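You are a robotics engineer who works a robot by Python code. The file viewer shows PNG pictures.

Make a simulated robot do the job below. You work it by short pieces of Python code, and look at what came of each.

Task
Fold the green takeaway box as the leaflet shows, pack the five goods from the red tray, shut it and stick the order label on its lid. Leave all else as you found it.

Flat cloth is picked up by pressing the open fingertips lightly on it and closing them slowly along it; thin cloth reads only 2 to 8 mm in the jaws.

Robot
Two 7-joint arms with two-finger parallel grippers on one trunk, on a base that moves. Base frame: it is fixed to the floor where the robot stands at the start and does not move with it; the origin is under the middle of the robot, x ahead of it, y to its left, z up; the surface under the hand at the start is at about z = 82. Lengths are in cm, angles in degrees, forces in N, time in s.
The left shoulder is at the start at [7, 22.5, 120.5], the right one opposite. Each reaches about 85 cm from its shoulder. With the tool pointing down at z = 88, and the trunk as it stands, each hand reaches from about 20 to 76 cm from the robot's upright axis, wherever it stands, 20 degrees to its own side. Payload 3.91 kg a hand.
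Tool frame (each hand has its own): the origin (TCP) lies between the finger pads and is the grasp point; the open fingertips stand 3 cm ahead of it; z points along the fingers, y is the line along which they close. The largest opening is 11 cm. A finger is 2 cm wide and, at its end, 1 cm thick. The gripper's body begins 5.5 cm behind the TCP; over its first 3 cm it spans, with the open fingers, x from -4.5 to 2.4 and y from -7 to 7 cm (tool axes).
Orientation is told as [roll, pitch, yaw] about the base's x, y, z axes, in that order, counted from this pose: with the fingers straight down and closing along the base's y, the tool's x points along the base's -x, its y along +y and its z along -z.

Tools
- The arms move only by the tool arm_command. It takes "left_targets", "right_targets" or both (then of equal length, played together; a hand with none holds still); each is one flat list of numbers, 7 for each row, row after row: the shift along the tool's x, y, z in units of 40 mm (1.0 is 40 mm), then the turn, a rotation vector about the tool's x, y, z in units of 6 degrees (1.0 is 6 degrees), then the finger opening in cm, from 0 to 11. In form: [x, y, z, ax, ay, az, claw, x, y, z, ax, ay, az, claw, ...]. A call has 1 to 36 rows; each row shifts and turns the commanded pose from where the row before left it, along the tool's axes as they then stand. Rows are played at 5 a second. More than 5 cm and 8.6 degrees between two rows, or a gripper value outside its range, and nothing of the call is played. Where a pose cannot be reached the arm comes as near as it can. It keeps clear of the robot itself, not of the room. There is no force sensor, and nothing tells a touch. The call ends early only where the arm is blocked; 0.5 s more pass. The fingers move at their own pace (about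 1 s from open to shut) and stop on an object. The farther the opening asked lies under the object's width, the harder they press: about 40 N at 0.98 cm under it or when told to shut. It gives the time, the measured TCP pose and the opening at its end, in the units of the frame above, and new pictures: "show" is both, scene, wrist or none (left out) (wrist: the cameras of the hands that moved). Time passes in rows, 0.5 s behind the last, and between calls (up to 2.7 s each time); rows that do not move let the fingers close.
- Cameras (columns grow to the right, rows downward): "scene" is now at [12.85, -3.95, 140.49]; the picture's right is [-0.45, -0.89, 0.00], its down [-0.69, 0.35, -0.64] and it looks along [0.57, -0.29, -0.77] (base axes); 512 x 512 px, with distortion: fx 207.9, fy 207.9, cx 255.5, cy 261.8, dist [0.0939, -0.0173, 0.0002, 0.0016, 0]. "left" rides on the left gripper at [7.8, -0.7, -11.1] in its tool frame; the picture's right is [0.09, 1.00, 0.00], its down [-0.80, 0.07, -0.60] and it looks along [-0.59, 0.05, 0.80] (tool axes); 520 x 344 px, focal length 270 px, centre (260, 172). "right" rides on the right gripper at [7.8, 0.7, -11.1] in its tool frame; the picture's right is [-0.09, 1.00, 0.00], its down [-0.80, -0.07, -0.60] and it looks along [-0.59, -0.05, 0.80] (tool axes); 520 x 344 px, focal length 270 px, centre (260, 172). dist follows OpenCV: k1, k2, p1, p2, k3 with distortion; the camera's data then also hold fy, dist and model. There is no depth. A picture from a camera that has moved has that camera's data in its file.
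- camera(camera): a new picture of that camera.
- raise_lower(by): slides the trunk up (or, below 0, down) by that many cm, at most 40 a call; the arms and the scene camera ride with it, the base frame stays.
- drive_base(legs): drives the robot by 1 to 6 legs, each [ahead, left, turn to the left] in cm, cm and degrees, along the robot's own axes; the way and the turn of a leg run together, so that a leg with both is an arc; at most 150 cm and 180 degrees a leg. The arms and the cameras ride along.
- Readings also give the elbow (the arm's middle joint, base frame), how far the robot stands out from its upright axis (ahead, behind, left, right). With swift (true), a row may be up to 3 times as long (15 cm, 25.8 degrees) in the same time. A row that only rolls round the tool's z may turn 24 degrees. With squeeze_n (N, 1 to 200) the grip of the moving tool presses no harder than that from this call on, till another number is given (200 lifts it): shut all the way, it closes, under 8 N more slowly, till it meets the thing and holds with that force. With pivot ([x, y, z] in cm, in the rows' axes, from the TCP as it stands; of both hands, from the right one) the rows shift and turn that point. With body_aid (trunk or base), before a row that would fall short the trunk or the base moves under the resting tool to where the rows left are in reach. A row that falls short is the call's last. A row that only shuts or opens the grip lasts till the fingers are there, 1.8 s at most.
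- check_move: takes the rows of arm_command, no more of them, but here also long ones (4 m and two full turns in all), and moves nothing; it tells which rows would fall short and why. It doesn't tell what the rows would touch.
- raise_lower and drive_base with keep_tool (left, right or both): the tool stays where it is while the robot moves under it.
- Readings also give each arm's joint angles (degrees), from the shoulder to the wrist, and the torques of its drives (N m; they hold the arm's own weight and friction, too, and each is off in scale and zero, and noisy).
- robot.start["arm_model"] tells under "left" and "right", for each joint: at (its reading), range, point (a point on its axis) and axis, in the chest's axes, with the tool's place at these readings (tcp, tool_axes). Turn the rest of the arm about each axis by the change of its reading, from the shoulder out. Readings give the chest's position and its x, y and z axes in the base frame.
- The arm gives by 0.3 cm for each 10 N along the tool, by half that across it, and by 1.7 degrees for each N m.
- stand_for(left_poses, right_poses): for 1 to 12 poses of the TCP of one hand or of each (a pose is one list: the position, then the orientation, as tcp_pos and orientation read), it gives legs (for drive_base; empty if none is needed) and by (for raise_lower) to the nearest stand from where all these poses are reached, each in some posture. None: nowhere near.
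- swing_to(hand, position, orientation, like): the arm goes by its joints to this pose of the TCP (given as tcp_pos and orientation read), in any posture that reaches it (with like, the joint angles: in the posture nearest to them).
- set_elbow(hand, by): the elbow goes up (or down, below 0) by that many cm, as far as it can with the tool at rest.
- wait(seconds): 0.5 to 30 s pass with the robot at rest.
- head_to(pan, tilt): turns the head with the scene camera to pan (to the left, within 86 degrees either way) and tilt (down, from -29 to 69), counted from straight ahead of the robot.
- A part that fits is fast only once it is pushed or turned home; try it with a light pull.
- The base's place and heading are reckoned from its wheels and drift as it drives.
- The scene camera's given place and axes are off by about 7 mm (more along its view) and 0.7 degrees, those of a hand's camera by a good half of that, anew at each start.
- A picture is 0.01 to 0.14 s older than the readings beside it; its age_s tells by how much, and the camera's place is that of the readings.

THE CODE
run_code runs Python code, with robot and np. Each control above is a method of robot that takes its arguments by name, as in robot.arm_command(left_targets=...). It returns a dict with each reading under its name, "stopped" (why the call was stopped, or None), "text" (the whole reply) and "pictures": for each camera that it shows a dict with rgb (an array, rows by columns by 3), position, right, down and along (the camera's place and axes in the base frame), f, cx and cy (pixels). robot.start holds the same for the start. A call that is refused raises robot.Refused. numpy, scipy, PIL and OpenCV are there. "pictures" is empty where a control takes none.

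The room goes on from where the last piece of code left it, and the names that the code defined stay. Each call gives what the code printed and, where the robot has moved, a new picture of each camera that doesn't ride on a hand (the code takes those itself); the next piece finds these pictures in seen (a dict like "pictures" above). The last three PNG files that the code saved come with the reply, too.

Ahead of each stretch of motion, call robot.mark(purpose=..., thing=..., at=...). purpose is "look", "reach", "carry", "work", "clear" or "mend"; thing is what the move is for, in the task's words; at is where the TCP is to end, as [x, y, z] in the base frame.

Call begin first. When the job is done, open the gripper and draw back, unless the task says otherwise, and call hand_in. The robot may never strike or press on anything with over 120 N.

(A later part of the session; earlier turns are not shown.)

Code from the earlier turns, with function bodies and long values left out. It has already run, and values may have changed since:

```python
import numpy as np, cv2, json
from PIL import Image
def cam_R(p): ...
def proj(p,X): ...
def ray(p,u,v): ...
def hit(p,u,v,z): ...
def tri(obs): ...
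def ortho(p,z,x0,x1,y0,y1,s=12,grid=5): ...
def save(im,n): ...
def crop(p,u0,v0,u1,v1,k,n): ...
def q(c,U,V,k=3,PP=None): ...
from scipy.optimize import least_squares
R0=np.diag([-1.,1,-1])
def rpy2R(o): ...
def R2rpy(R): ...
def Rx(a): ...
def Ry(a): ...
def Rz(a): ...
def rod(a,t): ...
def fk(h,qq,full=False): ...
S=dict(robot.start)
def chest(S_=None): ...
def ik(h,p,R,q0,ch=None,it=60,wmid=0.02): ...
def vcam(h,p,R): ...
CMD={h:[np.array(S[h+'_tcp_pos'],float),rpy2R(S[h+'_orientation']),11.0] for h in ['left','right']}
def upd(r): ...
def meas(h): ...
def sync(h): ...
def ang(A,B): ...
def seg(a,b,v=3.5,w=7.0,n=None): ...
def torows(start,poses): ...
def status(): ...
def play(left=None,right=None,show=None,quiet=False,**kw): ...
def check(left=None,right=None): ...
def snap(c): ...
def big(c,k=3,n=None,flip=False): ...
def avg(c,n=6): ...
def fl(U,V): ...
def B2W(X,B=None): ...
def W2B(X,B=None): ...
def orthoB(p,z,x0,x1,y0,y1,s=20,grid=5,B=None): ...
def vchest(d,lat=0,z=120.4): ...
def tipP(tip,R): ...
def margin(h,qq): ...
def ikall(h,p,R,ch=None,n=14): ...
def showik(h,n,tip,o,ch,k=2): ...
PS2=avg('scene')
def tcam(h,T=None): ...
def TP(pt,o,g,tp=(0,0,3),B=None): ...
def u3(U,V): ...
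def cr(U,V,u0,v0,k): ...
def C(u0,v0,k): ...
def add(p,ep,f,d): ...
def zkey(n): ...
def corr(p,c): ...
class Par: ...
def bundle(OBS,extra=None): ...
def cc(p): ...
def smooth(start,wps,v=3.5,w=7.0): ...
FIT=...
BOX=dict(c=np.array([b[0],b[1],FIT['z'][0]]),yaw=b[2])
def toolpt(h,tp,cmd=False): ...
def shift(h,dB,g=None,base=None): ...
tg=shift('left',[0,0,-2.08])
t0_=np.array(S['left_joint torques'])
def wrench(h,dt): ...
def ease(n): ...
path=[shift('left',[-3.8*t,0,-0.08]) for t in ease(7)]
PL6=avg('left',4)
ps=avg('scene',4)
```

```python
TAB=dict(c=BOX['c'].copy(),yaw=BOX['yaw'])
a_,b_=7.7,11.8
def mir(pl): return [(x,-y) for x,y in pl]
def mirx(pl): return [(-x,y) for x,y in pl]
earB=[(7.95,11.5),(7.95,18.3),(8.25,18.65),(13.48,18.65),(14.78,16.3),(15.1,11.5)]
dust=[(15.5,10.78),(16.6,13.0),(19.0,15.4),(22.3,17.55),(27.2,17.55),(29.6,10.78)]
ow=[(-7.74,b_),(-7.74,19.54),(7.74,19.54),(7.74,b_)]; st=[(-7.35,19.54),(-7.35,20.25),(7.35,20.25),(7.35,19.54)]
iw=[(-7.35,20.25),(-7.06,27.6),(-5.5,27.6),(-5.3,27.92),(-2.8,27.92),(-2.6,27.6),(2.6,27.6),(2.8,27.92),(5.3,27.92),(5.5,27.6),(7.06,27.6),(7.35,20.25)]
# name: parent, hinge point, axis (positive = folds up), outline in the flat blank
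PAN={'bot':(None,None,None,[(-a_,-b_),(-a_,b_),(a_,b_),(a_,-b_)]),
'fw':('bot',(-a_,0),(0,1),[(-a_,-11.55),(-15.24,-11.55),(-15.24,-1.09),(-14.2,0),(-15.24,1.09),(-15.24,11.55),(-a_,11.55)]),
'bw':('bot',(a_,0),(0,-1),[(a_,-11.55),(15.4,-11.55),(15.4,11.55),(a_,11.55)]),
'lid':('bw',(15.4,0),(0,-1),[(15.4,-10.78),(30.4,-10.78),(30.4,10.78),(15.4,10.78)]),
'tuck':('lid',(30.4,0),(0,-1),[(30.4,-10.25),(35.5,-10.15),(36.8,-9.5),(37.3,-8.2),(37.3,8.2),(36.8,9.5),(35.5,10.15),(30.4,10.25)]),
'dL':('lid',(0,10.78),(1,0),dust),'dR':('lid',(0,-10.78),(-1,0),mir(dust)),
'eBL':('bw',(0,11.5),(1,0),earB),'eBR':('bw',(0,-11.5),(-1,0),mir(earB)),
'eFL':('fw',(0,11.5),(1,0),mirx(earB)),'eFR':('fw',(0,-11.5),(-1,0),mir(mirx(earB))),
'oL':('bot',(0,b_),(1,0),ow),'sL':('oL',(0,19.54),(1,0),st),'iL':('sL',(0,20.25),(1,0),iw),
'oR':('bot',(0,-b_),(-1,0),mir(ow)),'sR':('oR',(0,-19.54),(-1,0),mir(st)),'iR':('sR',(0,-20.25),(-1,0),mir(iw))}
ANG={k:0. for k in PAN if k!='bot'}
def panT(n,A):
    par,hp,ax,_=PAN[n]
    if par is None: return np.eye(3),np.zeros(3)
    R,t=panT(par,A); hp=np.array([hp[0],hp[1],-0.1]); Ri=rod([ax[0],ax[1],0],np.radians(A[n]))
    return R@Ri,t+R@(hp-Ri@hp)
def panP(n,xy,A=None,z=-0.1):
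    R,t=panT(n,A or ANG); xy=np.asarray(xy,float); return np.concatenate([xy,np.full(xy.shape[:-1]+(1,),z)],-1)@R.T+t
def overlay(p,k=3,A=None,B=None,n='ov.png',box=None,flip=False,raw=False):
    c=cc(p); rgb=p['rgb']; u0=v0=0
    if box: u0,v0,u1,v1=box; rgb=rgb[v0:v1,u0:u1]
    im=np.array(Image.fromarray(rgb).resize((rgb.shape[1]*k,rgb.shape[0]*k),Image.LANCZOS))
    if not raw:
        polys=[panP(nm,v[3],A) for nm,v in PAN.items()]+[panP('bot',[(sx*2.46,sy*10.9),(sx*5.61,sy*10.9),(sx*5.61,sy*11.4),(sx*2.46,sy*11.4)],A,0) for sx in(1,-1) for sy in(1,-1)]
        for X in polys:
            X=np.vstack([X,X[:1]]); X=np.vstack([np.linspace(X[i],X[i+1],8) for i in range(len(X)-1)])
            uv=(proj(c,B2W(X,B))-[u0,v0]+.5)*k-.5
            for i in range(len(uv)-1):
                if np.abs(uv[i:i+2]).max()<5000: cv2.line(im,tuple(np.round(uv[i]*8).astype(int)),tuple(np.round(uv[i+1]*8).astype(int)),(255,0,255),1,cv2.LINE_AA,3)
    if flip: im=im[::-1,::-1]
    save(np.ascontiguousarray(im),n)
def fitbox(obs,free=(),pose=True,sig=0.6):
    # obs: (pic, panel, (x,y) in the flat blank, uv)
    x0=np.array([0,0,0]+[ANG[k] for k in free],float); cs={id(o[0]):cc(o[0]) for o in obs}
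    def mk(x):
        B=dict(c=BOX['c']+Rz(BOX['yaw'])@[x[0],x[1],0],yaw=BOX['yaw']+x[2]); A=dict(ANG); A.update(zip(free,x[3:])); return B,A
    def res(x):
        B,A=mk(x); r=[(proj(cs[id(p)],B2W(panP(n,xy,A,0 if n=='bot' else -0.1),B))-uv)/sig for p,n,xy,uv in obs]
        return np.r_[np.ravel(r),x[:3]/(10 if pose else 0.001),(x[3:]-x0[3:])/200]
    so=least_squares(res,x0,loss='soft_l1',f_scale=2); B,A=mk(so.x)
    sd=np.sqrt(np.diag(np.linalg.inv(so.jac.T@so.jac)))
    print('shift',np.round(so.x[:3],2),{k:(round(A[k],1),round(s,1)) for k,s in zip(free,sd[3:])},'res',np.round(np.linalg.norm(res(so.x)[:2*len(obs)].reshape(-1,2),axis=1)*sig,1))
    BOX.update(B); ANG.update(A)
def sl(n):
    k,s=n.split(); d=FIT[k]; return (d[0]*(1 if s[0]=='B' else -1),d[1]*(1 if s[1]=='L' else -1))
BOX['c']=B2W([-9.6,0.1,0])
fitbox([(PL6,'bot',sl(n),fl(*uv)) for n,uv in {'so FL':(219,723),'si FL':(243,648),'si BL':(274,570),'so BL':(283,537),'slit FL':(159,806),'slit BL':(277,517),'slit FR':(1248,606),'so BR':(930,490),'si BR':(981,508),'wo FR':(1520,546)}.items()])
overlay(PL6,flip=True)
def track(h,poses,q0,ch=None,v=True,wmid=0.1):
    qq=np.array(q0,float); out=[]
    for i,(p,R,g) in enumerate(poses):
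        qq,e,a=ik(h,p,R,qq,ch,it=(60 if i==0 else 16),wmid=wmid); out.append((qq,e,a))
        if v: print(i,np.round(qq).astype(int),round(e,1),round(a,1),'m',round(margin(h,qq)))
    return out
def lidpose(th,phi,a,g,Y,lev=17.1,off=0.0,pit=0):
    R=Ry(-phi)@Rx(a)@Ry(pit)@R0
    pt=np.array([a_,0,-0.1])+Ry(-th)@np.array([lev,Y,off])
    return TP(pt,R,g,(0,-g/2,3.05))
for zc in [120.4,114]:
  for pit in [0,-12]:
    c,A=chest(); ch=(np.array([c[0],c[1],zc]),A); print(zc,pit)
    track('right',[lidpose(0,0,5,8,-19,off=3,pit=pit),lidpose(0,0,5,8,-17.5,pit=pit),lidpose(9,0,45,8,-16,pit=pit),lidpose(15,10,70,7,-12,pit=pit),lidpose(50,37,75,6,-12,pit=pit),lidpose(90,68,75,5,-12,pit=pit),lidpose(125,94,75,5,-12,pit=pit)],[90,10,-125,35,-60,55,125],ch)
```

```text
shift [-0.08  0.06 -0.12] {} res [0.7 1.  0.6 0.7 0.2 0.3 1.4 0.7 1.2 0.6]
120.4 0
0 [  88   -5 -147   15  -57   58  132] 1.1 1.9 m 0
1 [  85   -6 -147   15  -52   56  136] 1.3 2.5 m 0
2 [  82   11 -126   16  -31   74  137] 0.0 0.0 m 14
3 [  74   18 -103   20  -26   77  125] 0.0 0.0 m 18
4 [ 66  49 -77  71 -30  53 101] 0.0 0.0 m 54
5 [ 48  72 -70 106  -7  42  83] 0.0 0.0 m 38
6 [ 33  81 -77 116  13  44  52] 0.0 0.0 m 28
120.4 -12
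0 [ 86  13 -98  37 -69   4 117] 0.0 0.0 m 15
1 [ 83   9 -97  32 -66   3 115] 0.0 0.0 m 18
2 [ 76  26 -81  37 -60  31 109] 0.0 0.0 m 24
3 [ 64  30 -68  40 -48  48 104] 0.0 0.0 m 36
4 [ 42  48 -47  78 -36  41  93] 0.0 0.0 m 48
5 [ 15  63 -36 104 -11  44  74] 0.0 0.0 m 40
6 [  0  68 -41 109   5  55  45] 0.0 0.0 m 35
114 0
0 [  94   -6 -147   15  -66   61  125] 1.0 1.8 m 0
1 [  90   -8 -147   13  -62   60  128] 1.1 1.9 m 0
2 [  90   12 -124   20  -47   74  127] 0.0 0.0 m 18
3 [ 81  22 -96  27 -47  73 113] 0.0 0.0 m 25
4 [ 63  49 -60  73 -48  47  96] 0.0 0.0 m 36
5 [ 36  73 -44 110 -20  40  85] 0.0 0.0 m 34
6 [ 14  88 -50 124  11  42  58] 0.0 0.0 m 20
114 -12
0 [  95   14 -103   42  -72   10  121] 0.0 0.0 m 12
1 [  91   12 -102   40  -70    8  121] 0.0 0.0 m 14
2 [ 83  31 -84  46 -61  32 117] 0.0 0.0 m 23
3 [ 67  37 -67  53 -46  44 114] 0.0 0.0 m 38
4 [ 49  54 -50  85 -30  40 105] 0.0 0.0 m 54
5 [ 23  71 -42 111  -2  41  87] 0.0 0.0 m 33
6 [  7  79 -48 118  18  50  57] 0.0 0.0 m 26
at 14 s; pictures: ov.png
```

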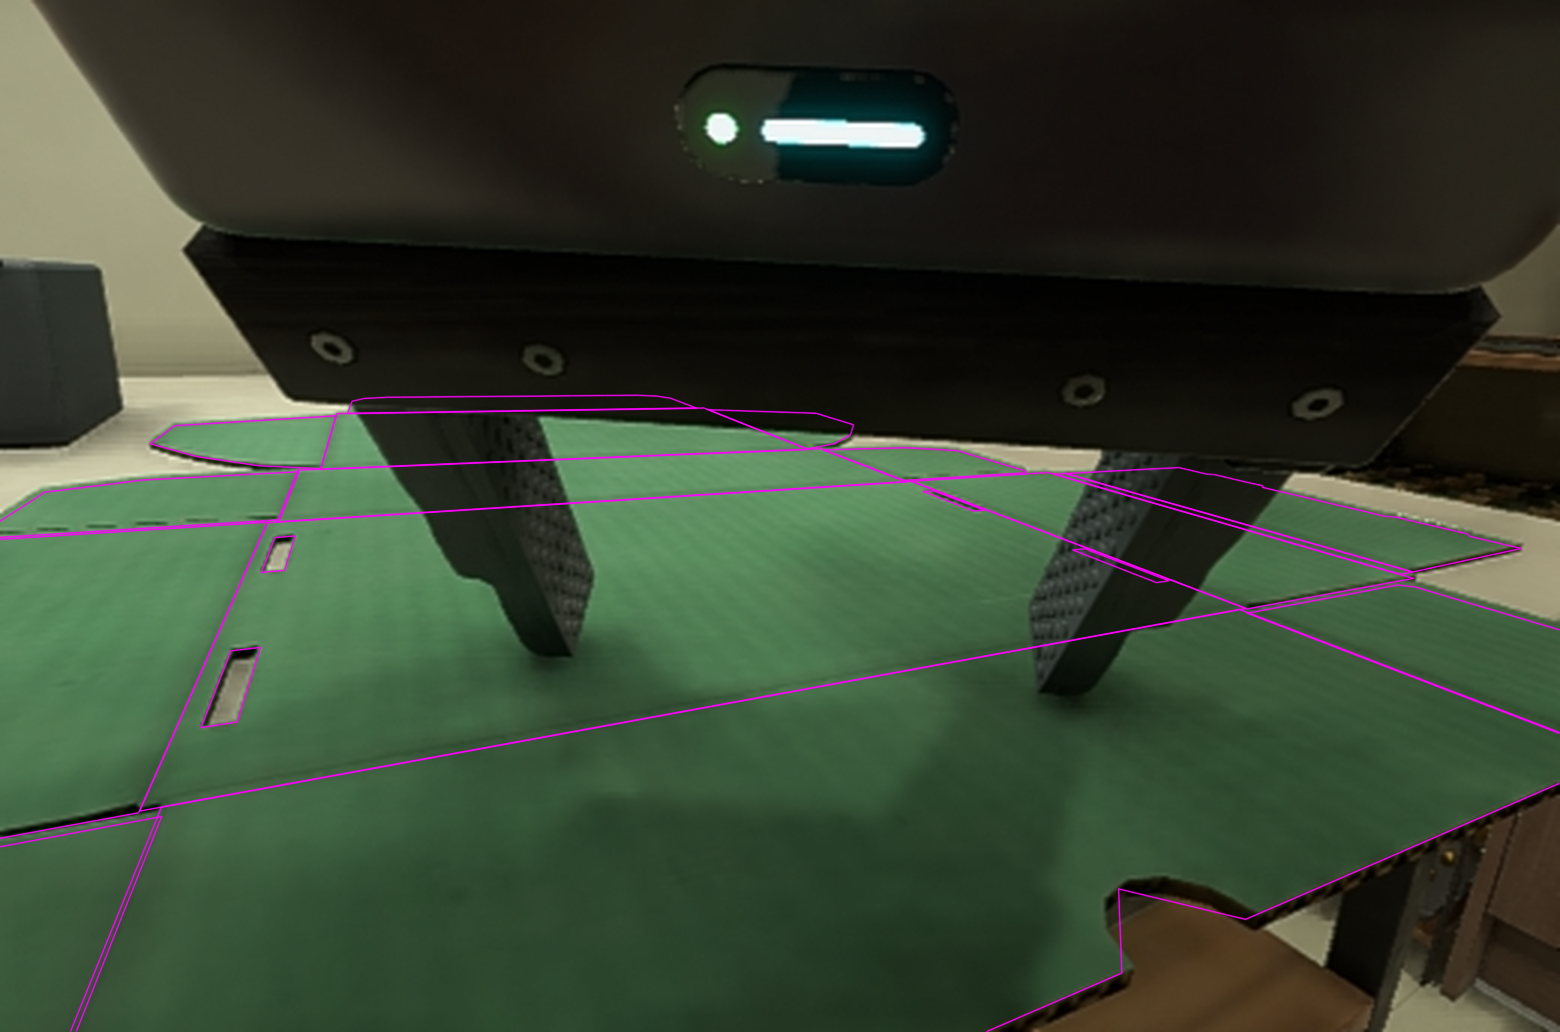

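```python
def edgepose(X,Y,Z,a,g,pit,side=-1):
    # pad's tip edge (near corner) of the outer finger at X,Y,Z; side -1: right hand
    R=Rx(-side*a)@Ry(pit)@R0
    return TP([X,Y,Z],R,g,(0.95,side*g/2,3.05))
hov=edgepose(23.6,-19.3,5.5,3,10,-9)
for z in [5.5,0]:
    print(ik('right',*edgepose(23.6,-18.3,z,3,10,-9)[:2],[86,13,-100,35,-67,10,117],wmid=0.1))
qh=ik('right',*hov[:2],[86,13,-100,35,-67,10,117],wmid=0.1)[0]
c,A=chest(); q0=np.array(S['right_joint angles'])
for t in np.linspace(0,1,7):
    p,R,ps,_=fk('right',q0+(qh-q0)*t,True); print(np.round(W2B(c+A@p),1),np.round(W2B(c+A@ps[3]),1),np.round(R2rpy(R)))
# rail on the wall
for uv in [(348,129),(500,122)]:
    d=ray(cc(PS2),*uv); o=PS2['position']; n=Rz(-21)[:,0]; X=o+d*((99-o@n)/(d@n)); print('rail',np.round(W2B(X),1))
```

```text
(array([  89.7977232 ,    4.3916661 , -103.25079976,   27.18211745,
        -74.08453629,   10.69849972,  115.7371847 ]), np.float64(9.060102660379355e-10), np.float64(3.4238358135983744e-09))
(array([  84.33959598,    0.58310857, -108.45533206,   20.43514498,
        -68.13752063,   14.30626832,  115.28538955]), np.float64(3.6605600079279645e-07), np.float64(1.3309739063994839e-06))
[ -8.1 -32.6  28. ] [-34.2 -46.4  55.6] [ 0. -0.  0.]
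[ -3.5 -39.9  25.6] [-37.1 -51.2  46.2] [ 21.  -4. -20.]
[  0.9 -41.3  17.1] [-34.5 -52.1  36.1] [ 36.   3. -29.]
[  6.1 -34.6   7.7] [-27.3 -49.   29. ] [ 42.  12. -28.]
[ 10.8 -24.1   1.8] [-18.3 -42.4  27.2] [ 38.  14. -19.]
[ 15.9 -16.8   1.1] [-10.8 -33.5  30.7] [ 25.   7. -10.]
[ 24.1 -14.5   8.9] [ -7.7 -23.4  37.6] [ 3. -9. -1.]
rail [ 54.9 -32.8  25.5]
rail [ 60.  -87.5  23.8]
at 14 s; pictures: none, as the robot has not moved
```

```python
hov=edgepose(23.4,-19.0,2.0,3,10,-11)
check(right=smooth(CMD['right'],[hov],v=4))
hi=edgepose(18,-21,14,3,11,-11)
qh=ik('right',*hi[:2],[80,40,-90,60,-65,10,120],wmid=0.1)[0]; print(qh)
for t in np.linspace(0,1,7):
    p,R,ps,_=fk('right',q0+(qh-q0)*t,True); print(np.round(W2B(c+A@p),1),np.round(W2B(c+A@ps[3]),1),np.round(R2rpy(R)))
```

```text
right hand would fall short: row 8, 9, 10, 11 (row 8: joint 1, 2 at its end (1 is at the shoulder); short by 2.9 cm and 1.0 degrees; another posture of the arm reaches the last pose; with body_aid the robot looks for a place from which the rows are in reach)
[ 104.78130105   25.00704955 -106.57792764   68.14617105  -75.24634986
   10.86080729  134.70937416]
[ -8.1 -32.6  28. ] [-34.2 -46.4  55.6] [ 0. -0.  0.]
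[ -5.4 -38.   26.1] [-37.8 -50.8  47.7] [ 17.  -4. -17.]
[ -1.8 -37.7  20.9] [-36.1 -52.3  39.2] [ 31.   0. -25.]
[  3.2 -31.6  15.9] [-29.7 -50.9  33.4] [ 38.   6. -22.]
[  8.  -22.8  13.2] [-21.3 -46.8  32.5] [ 36.   7. -15.]
[ 12.3 -16.4  13. ] [-14.  -40.6  36.8] [24.  1. -7.]
[ 18.4 -15.7  17.5] [-10.5 -33.1  44.7] [  3. -11.  -1.]
at 14 s; pictures: scene
```

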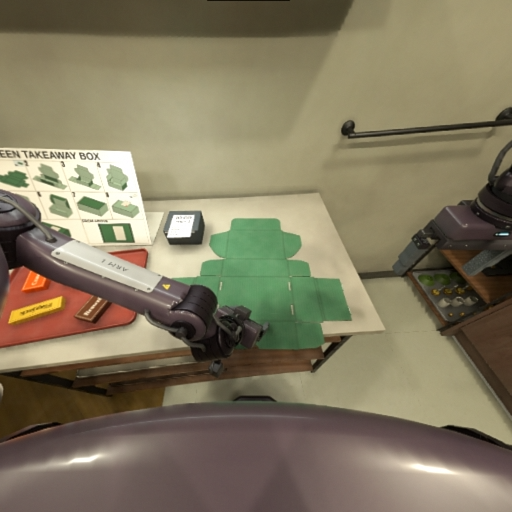

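```python
robot.mark(purpose='reach',thing='green takeaway box',at=hov[0].tolist())
r=upd(robot.swing_to(hand='right',position=hi[0].tolist(),orientation=R2rpy(hi[1]).tolist(),like=qh.tolist())); print(r['stopped'],r['clock'])
CMD['right']=[hi[0].copy(),hi[1].copy(),11.]; status()
hov=edgepose(23.4,-18.8,1.5,3,10,-11)
path=smooth(CMD['right'],[hov],v=3)
rr=check(right=path)
if 'every row' in rr['text']:
    play(right=path); PR3=avg('right',4); overlay(PR3,flip=True)
    print(toolpt('right',(0.95,-5,3.05)),toolpt('right',(0.95,5,3.05)))
```

```text
None 18.9
left [ 33.12 -22.11  85.23] [  0.1 -38.7 -56.1] gap 9.0 err [-0.02 -0.22  0.33] 0.7 q [90.6, 28.3, -124.4, 131.0, -37.6, -55.4, 141.1]
right [ 49.72 -49.76  99.74] [  3.  -11.  -26.7] gap 11.01 err [0.06 0.01 0.03] 0.2 q [103.0, 26.2, -102.2, 69.4, -77.8, 7.5, 134.3]
every row is in reach
left [ 33.12 -22.1   85.23] [  0.1 -38.7 -56.1] gap 9.0 err [-0.02 -0.21  0.33] 0.7 q [90.4, 28.1, -125.2, 130.7, -36.3, -55.7, 140.2]
right [ 55.36 -50.48  87.18] [  3.  -11.1 -26.7] gap 10.02 err [ 0.11  0.15 -0.  ] 0.2 q [89.8, 10.5, -112.3, 42.1, -63.2, 12.1, 126.9]
[ 23.44821173 -18.61920747   1.50302223] [23.41846618 -8.63244813  2.01659113]
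at 20 s; pictures: scene, ov.png
```

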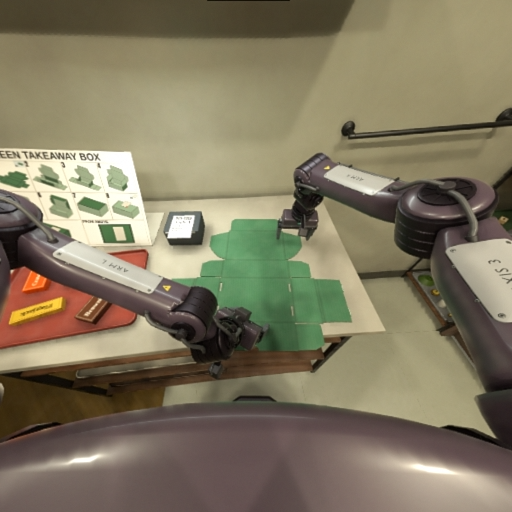

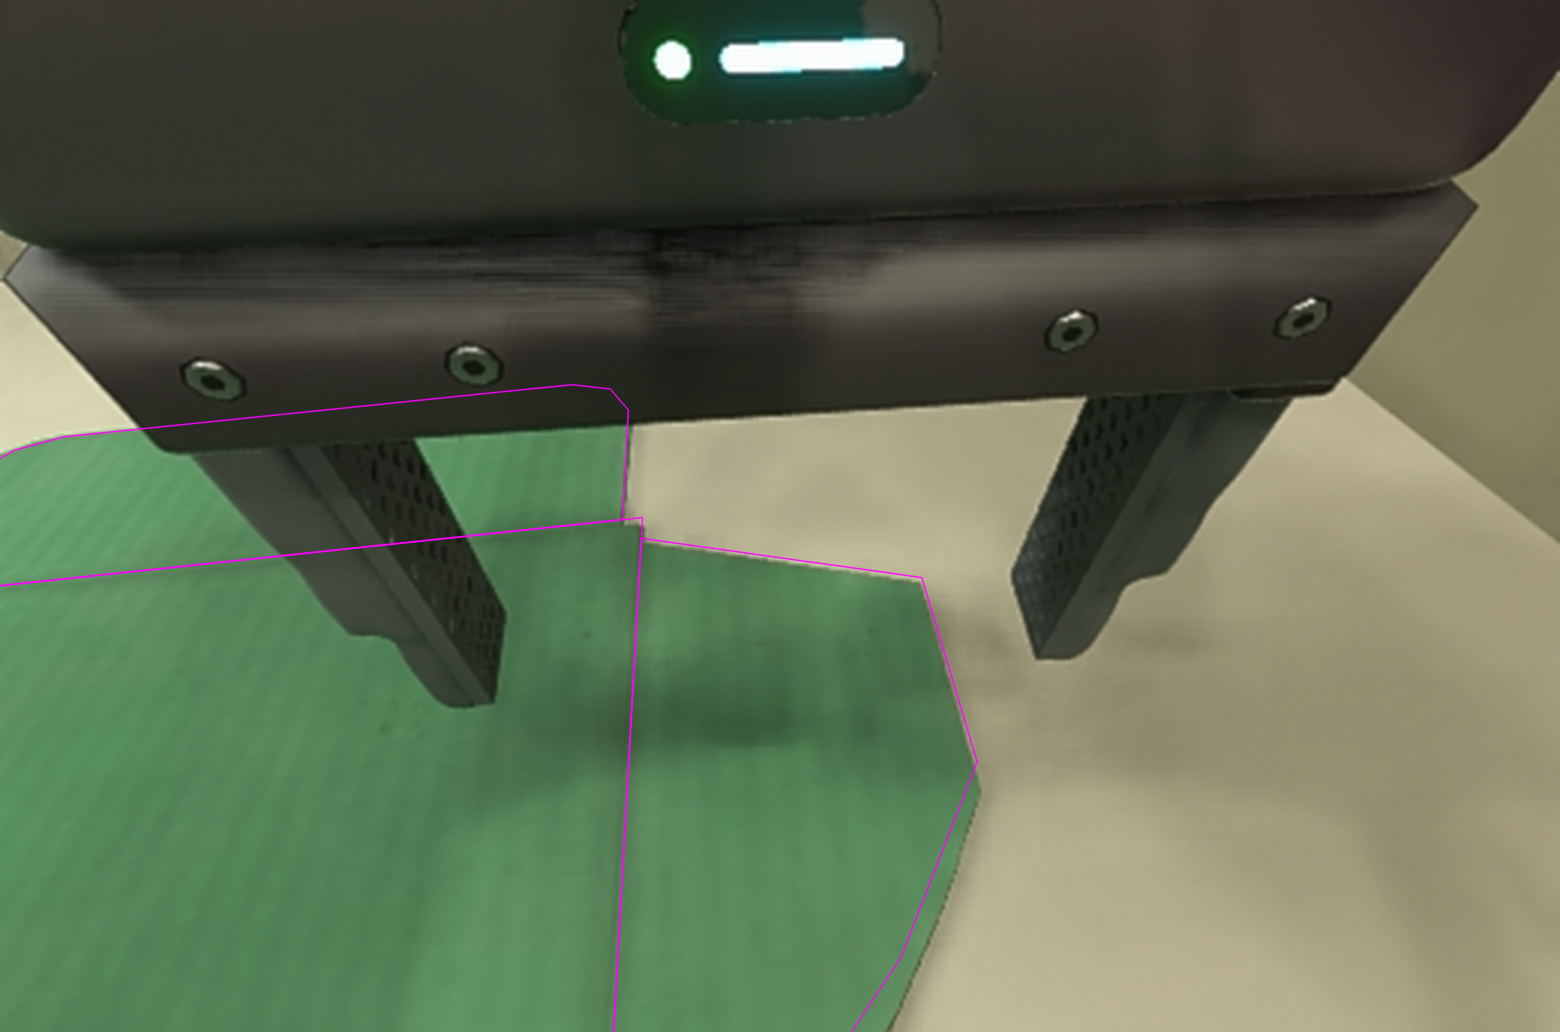

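```python
dust[:]=[(15.5,10.78),(16.3,13.0),(18.4,15.5),(21.7,17.5),(27.05,17.5),(29.45,10.78)]
PAN['dR']=('lid',(0,-10.78),(-1,0),mir(dust))
PAN['lid']=('bw',(15.4,0),(0,-1),[(15.4,-10.78),(30.15,-10.78),(30.15,10.78),(15.4,10.78)])
PAN['tuck']=('lid',(30.25,0),(0,-1),[(30.25,-10.25),(35.4,-10.15),(36.7,-9.5),(37.2,-8.2),(37.2,8.2),(36.7,9.5),(35.4,10.15),(30.25,10.25)])
tR0=np.array(S['right_joint torques'])
path=[edgepose(23.4,-18.45,0.6,3,10,-11),edgepose(23.4,-18.25,0.05,3,10,-11),edgepose(23.4,-18.2,-0.3,3,10,-11)]
robot.mark(purpose='reach',thing='green takeaway box',at=path[-1][0].tolist())
play(right=path); print(toolpt('right',(0.95,-5,3.05)),'force',wrench('right',np.array(S['right_joint torques'])-tR0))
PR4=avg('right',4); overlay(PR4,flip=True)
```

```text
left [ 33.12 -22.1   85.23] [  0.1 -38.7 -56.1] gap 9.0 err [-0.02 -0.21  0.33] 0.7 q [90.4, 28.1, -125.2, 130.6, -36.2, -55.7, 140.1]
right [ 55.68 -50.26  85.5 ] [  2.9 -11.2 -26.6] gap 10.02 err [ 0.16 -0.16  0.12] 0.4 q [87.7, 8.5, -112.8, 39.1, -61.8, 11.9, 126.5]
[ 23.65040213 -18.28657904  -0.16920787] force [1.7 0.7 2. ]
at 21 s; pictures: scene, ov.png
```

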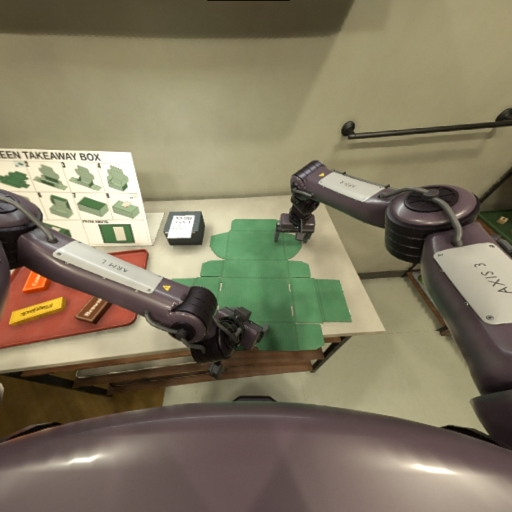

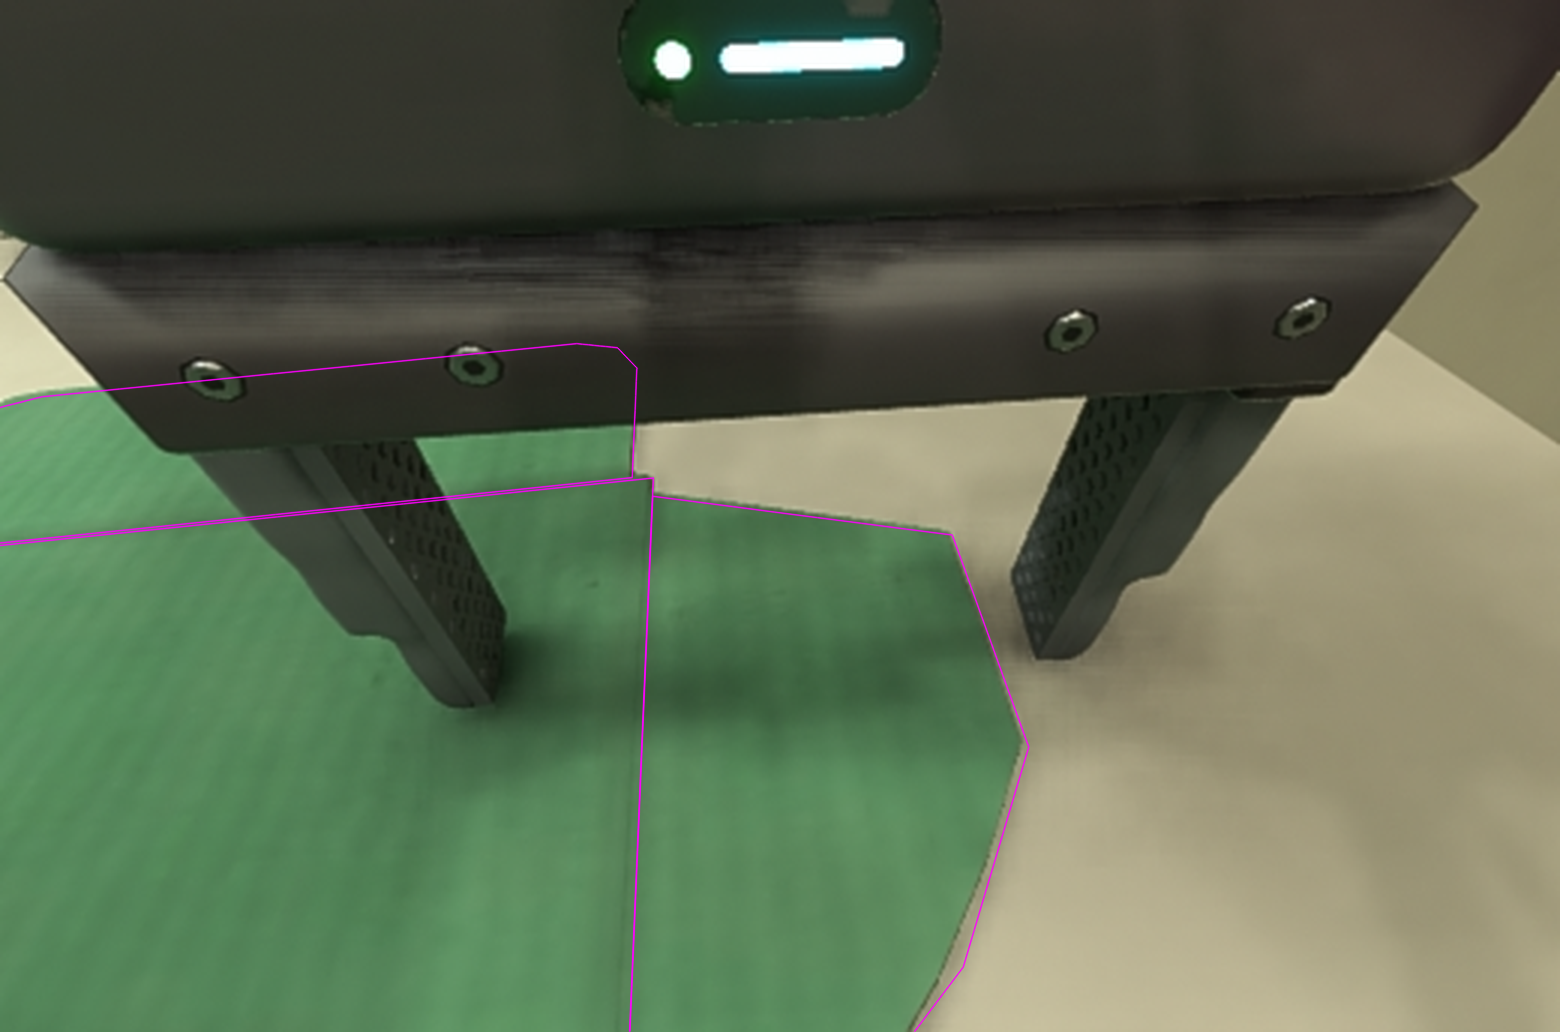

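```python
path=[edgepose(23.4,y,-0.36,3,10,-11) for y in [-17.8,-17.4,-17.0]]
robot.mark(purpose='work',thing='green takeaway box',at=path[-1][0].tolist())
play(right=path); print(toolpt('right',(0.95,-5,3.05)),'force',wrench('right',np.array(S['right_joint torques'])-tR0))
PR5=avg('right',4); overlay(PR5,flip=True); overlay(PR5,k=10,box=(110,80,250,180),n='z.png',flip=True,raw=True)
```

```text
left [ 33.19 -21.98  85.26] [  0.1 -38.6 -56. ] gap 9.0 err [ 0.05 -0.09  0.36] 0.6 q [90.4, 28.2, -125.1, 130.7, -36.5, -55.7, 140.4]
right [ 56.04 -49.18  85.39] [  2.5 -11.2 -26.7] gap 10.06 err [-0.01 -0.16  0.07] 0.6 q [87.4, 6.5, -112.9, 37.4, -62.3, 11.8, 126.8]
[ 23.47958312 -17.18115344  -0.24598809] force [-0.2 -5.3  4.4]
at 22 s; pictures: scene, ov.png, z.png
```

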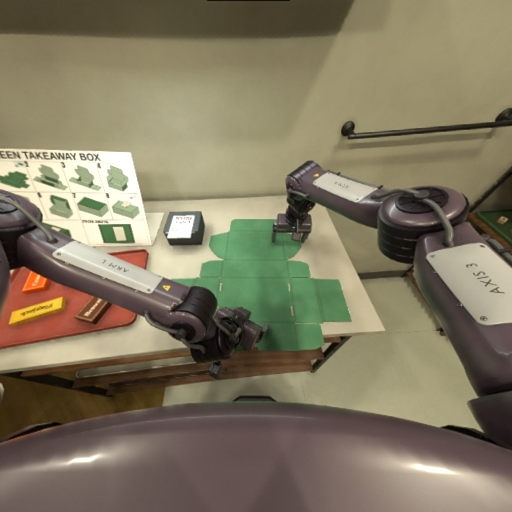

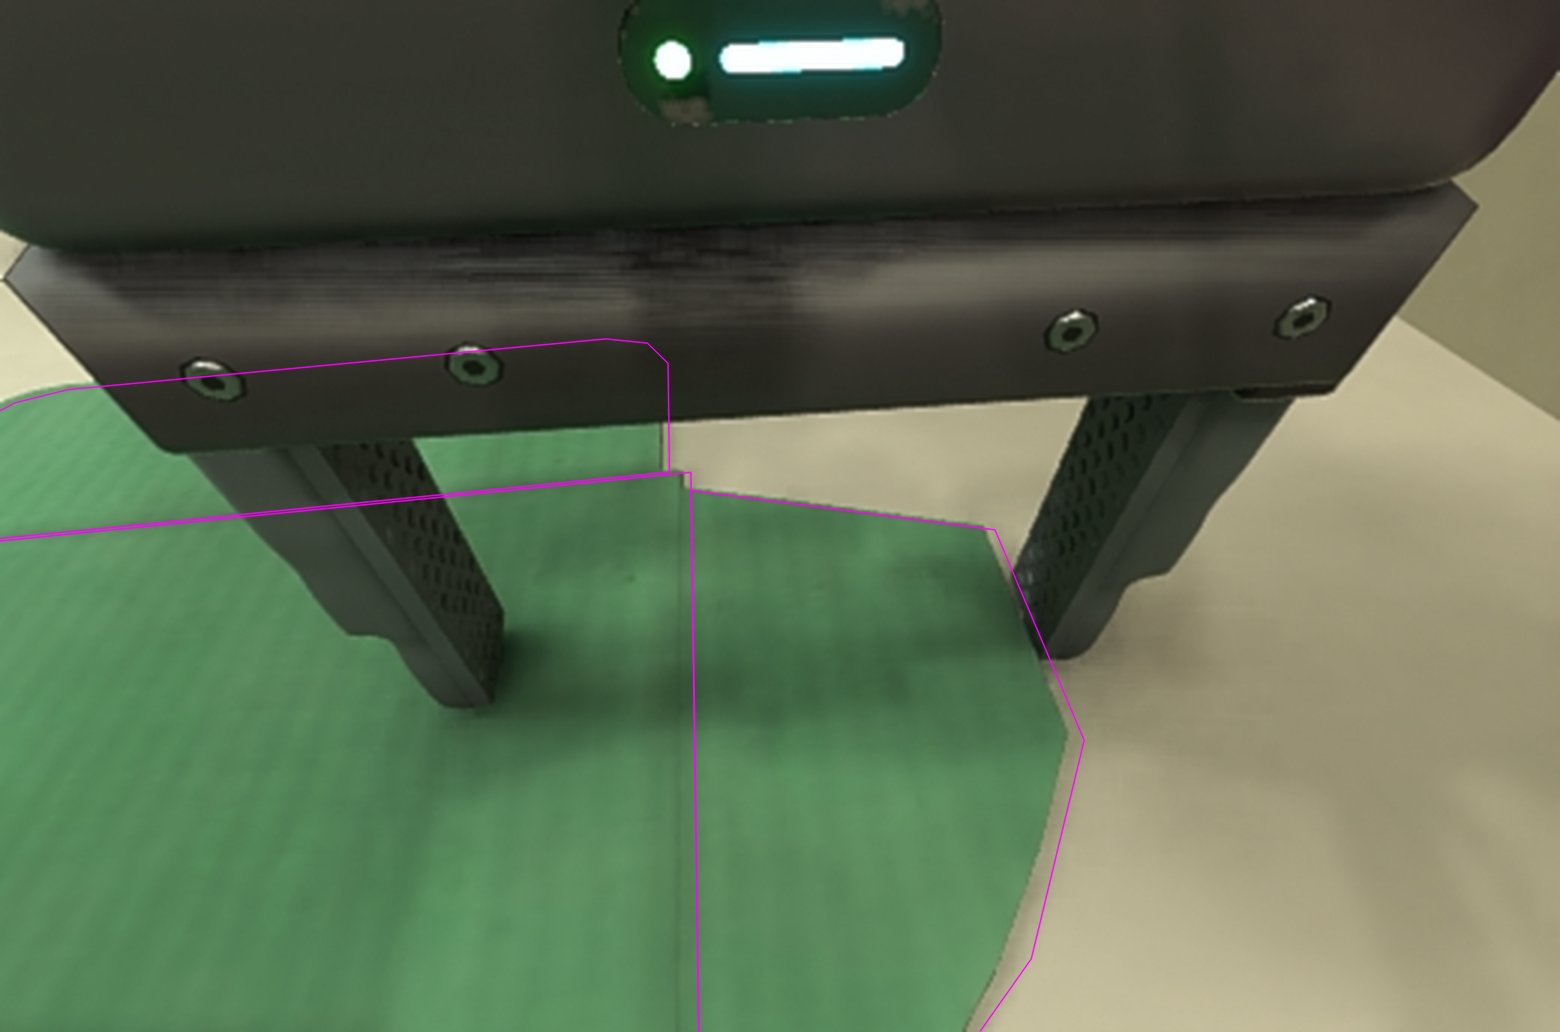

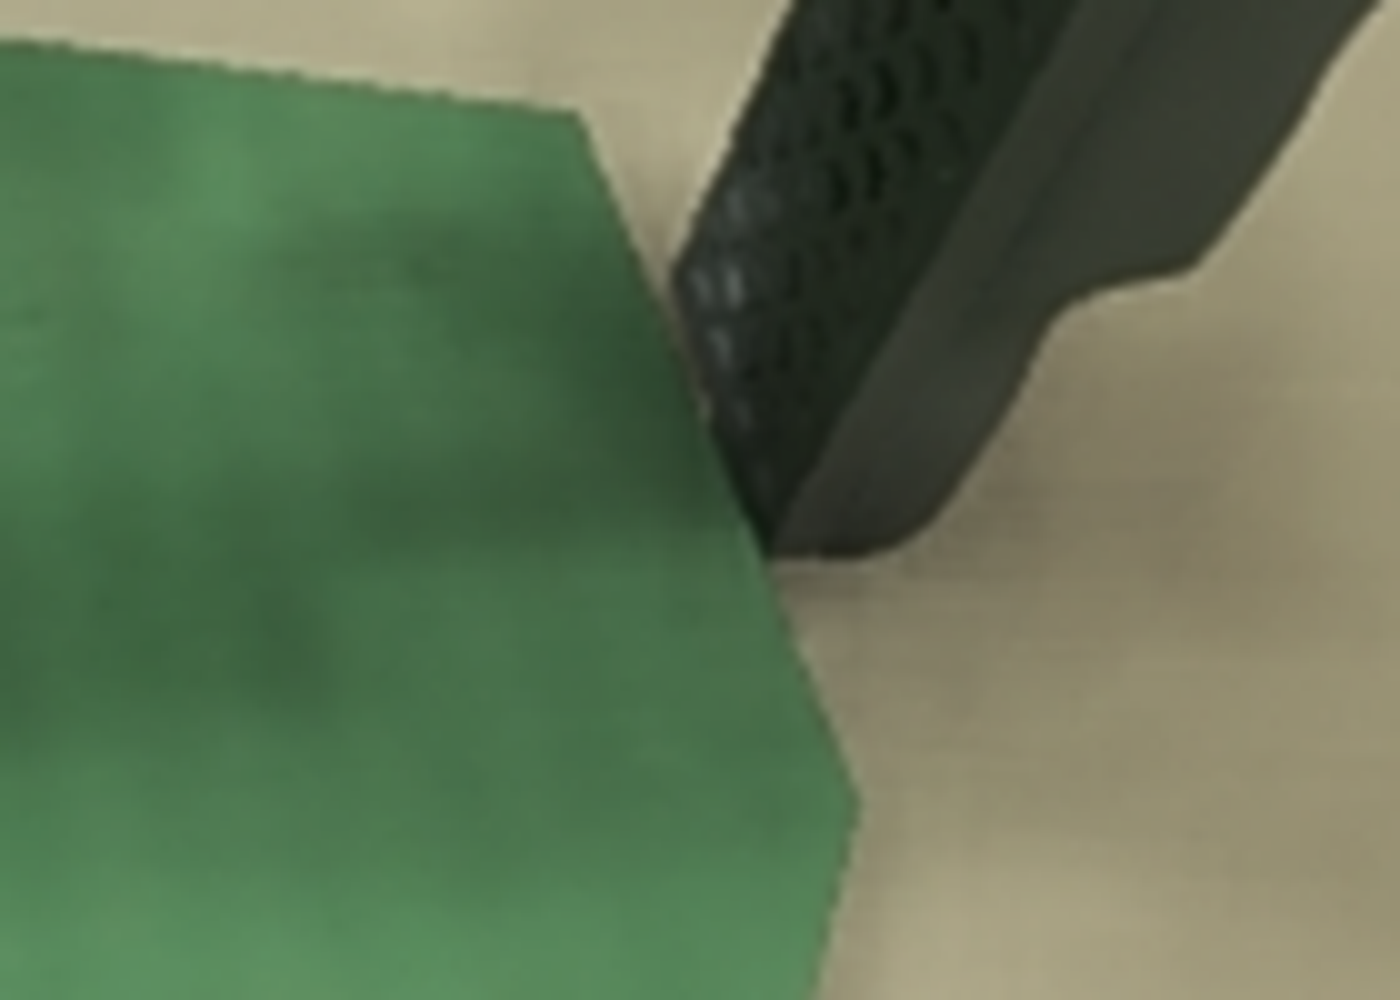

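```python
hs=[0.15,0.55,1.0,1.5,2.0,2.5,2.9]; As=[4,8,14,21,28,35,42]
path=[edgepose(23.4,-17.0+0.55*(h/2.9)**0.7+6.7-np.sqrt(6.7**2-h*h),h-0.2,a,10,-11) for h,a in zip(hs,As)]
check(right=path)
robot.mark(purpose='work',thing='green takeaway box',at=path[-1][0].tolist())
play(right=path); print(toolpt('right',(0.95,-5,3.05)))
PR6=avg('right',4); overlay(PR6,flip=True); PL7=avg('left',4); overlay(PL7,flip=True,n='ov2.png')
```

```text
every row is in reach
left [ 33.23 -21.83  85.24] [  0.2 -38.5 -55.8] gap 9.01 err [0.09 0.06 0.34] 0.7 q [90.5, 28.5, -124.1, 131.2, -38.5, -55.3, 141.7]
right [ 55.19 -50.93  90.54] [ 42.6  -8.1 -33.7] gap 10.01 err [ 0.04 -0.09 -0.11] 0.1 q [82.7, 29.6, -95.4, 49.0, -49.6, 34.5, 123.7]
[ 23.47051739 -15.85018855   2.58437289]
at 24 s; pictures: scene, ov.png, ov2.png
```

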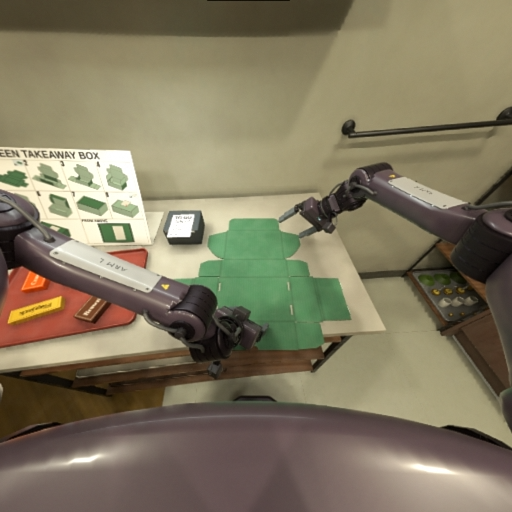

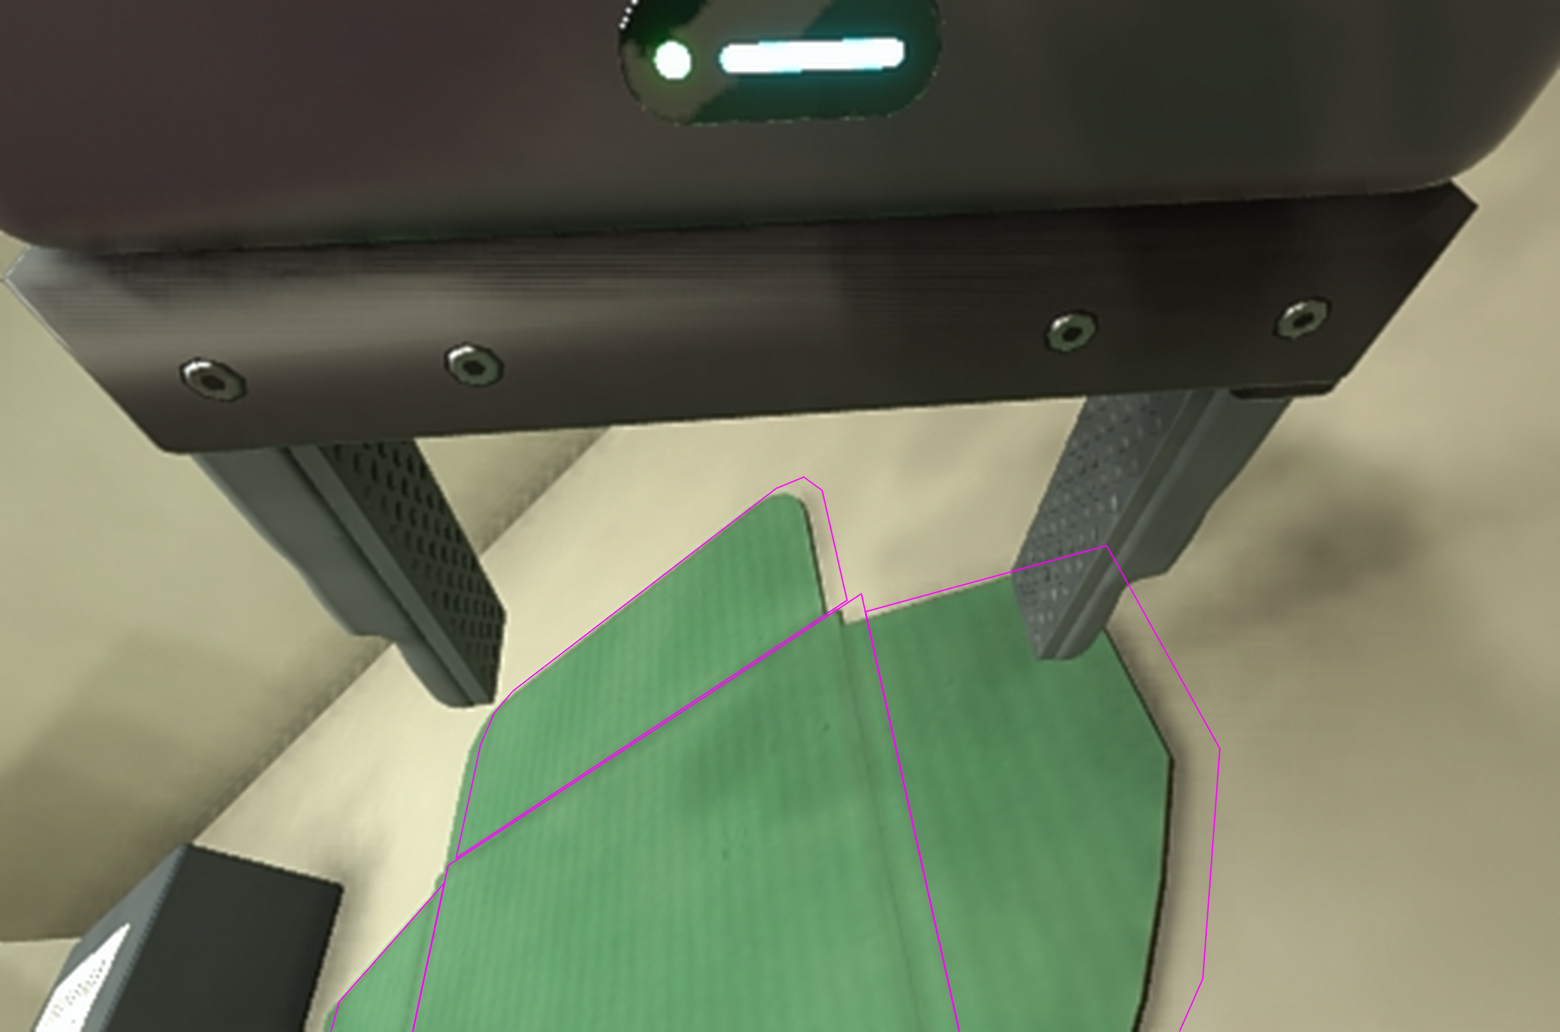

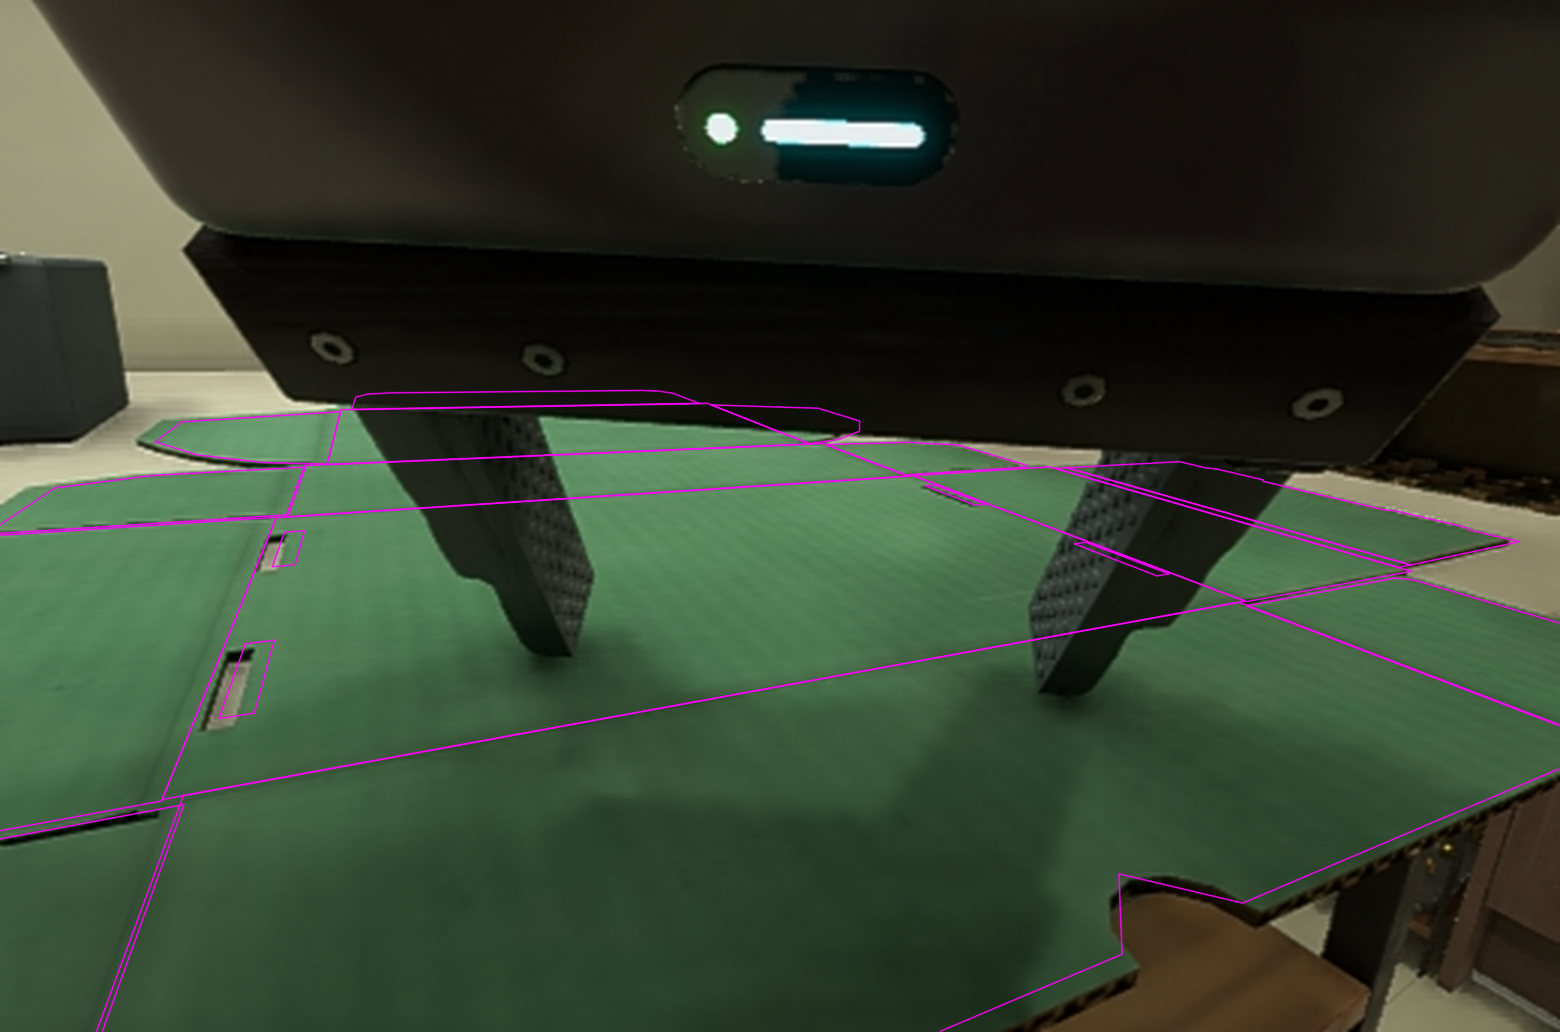

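```python
ob=[(PL7,'bot',sl(n),fl(*uv)) for n,uv in {'so FL':(216,729),'si FL':(240,650),'si BL':(268,572),'so BL':(276,537),'slit FL':(157,816),'slit FR':(1246,602),'so BR':(924,487),'si BR':(975,504),'wo FR':(1510,541)}.items()]
ob+=[(PR6,'lid',(30.15,-10.78),fl(841,610)),(PR6,'lid',(29.45,-10.78),fl(846,625)),(PR6,'lid',(30.25,-10.25),fl(826,613)),(PR6,'dR',(21.7,-17.5),fl(1171,757))]
fitbox(ob,free=['dR'])
overlay(PR6,flip=True); overlay(PR6,k=8,box=(90,10,260,160),n='z.png',flip=True,raw=True)
```

```text
shift [-0.26  0.31  0.9 ] {'dR': (np.float64(4.8), np.float64(0.8))} res [0.7 0.9 0.9 0.2 0.4 1.5 0.2 0.7 1.  0.2 0.9 1.1 1.3]
at 24 s; pictures: ov.png, z.png
```

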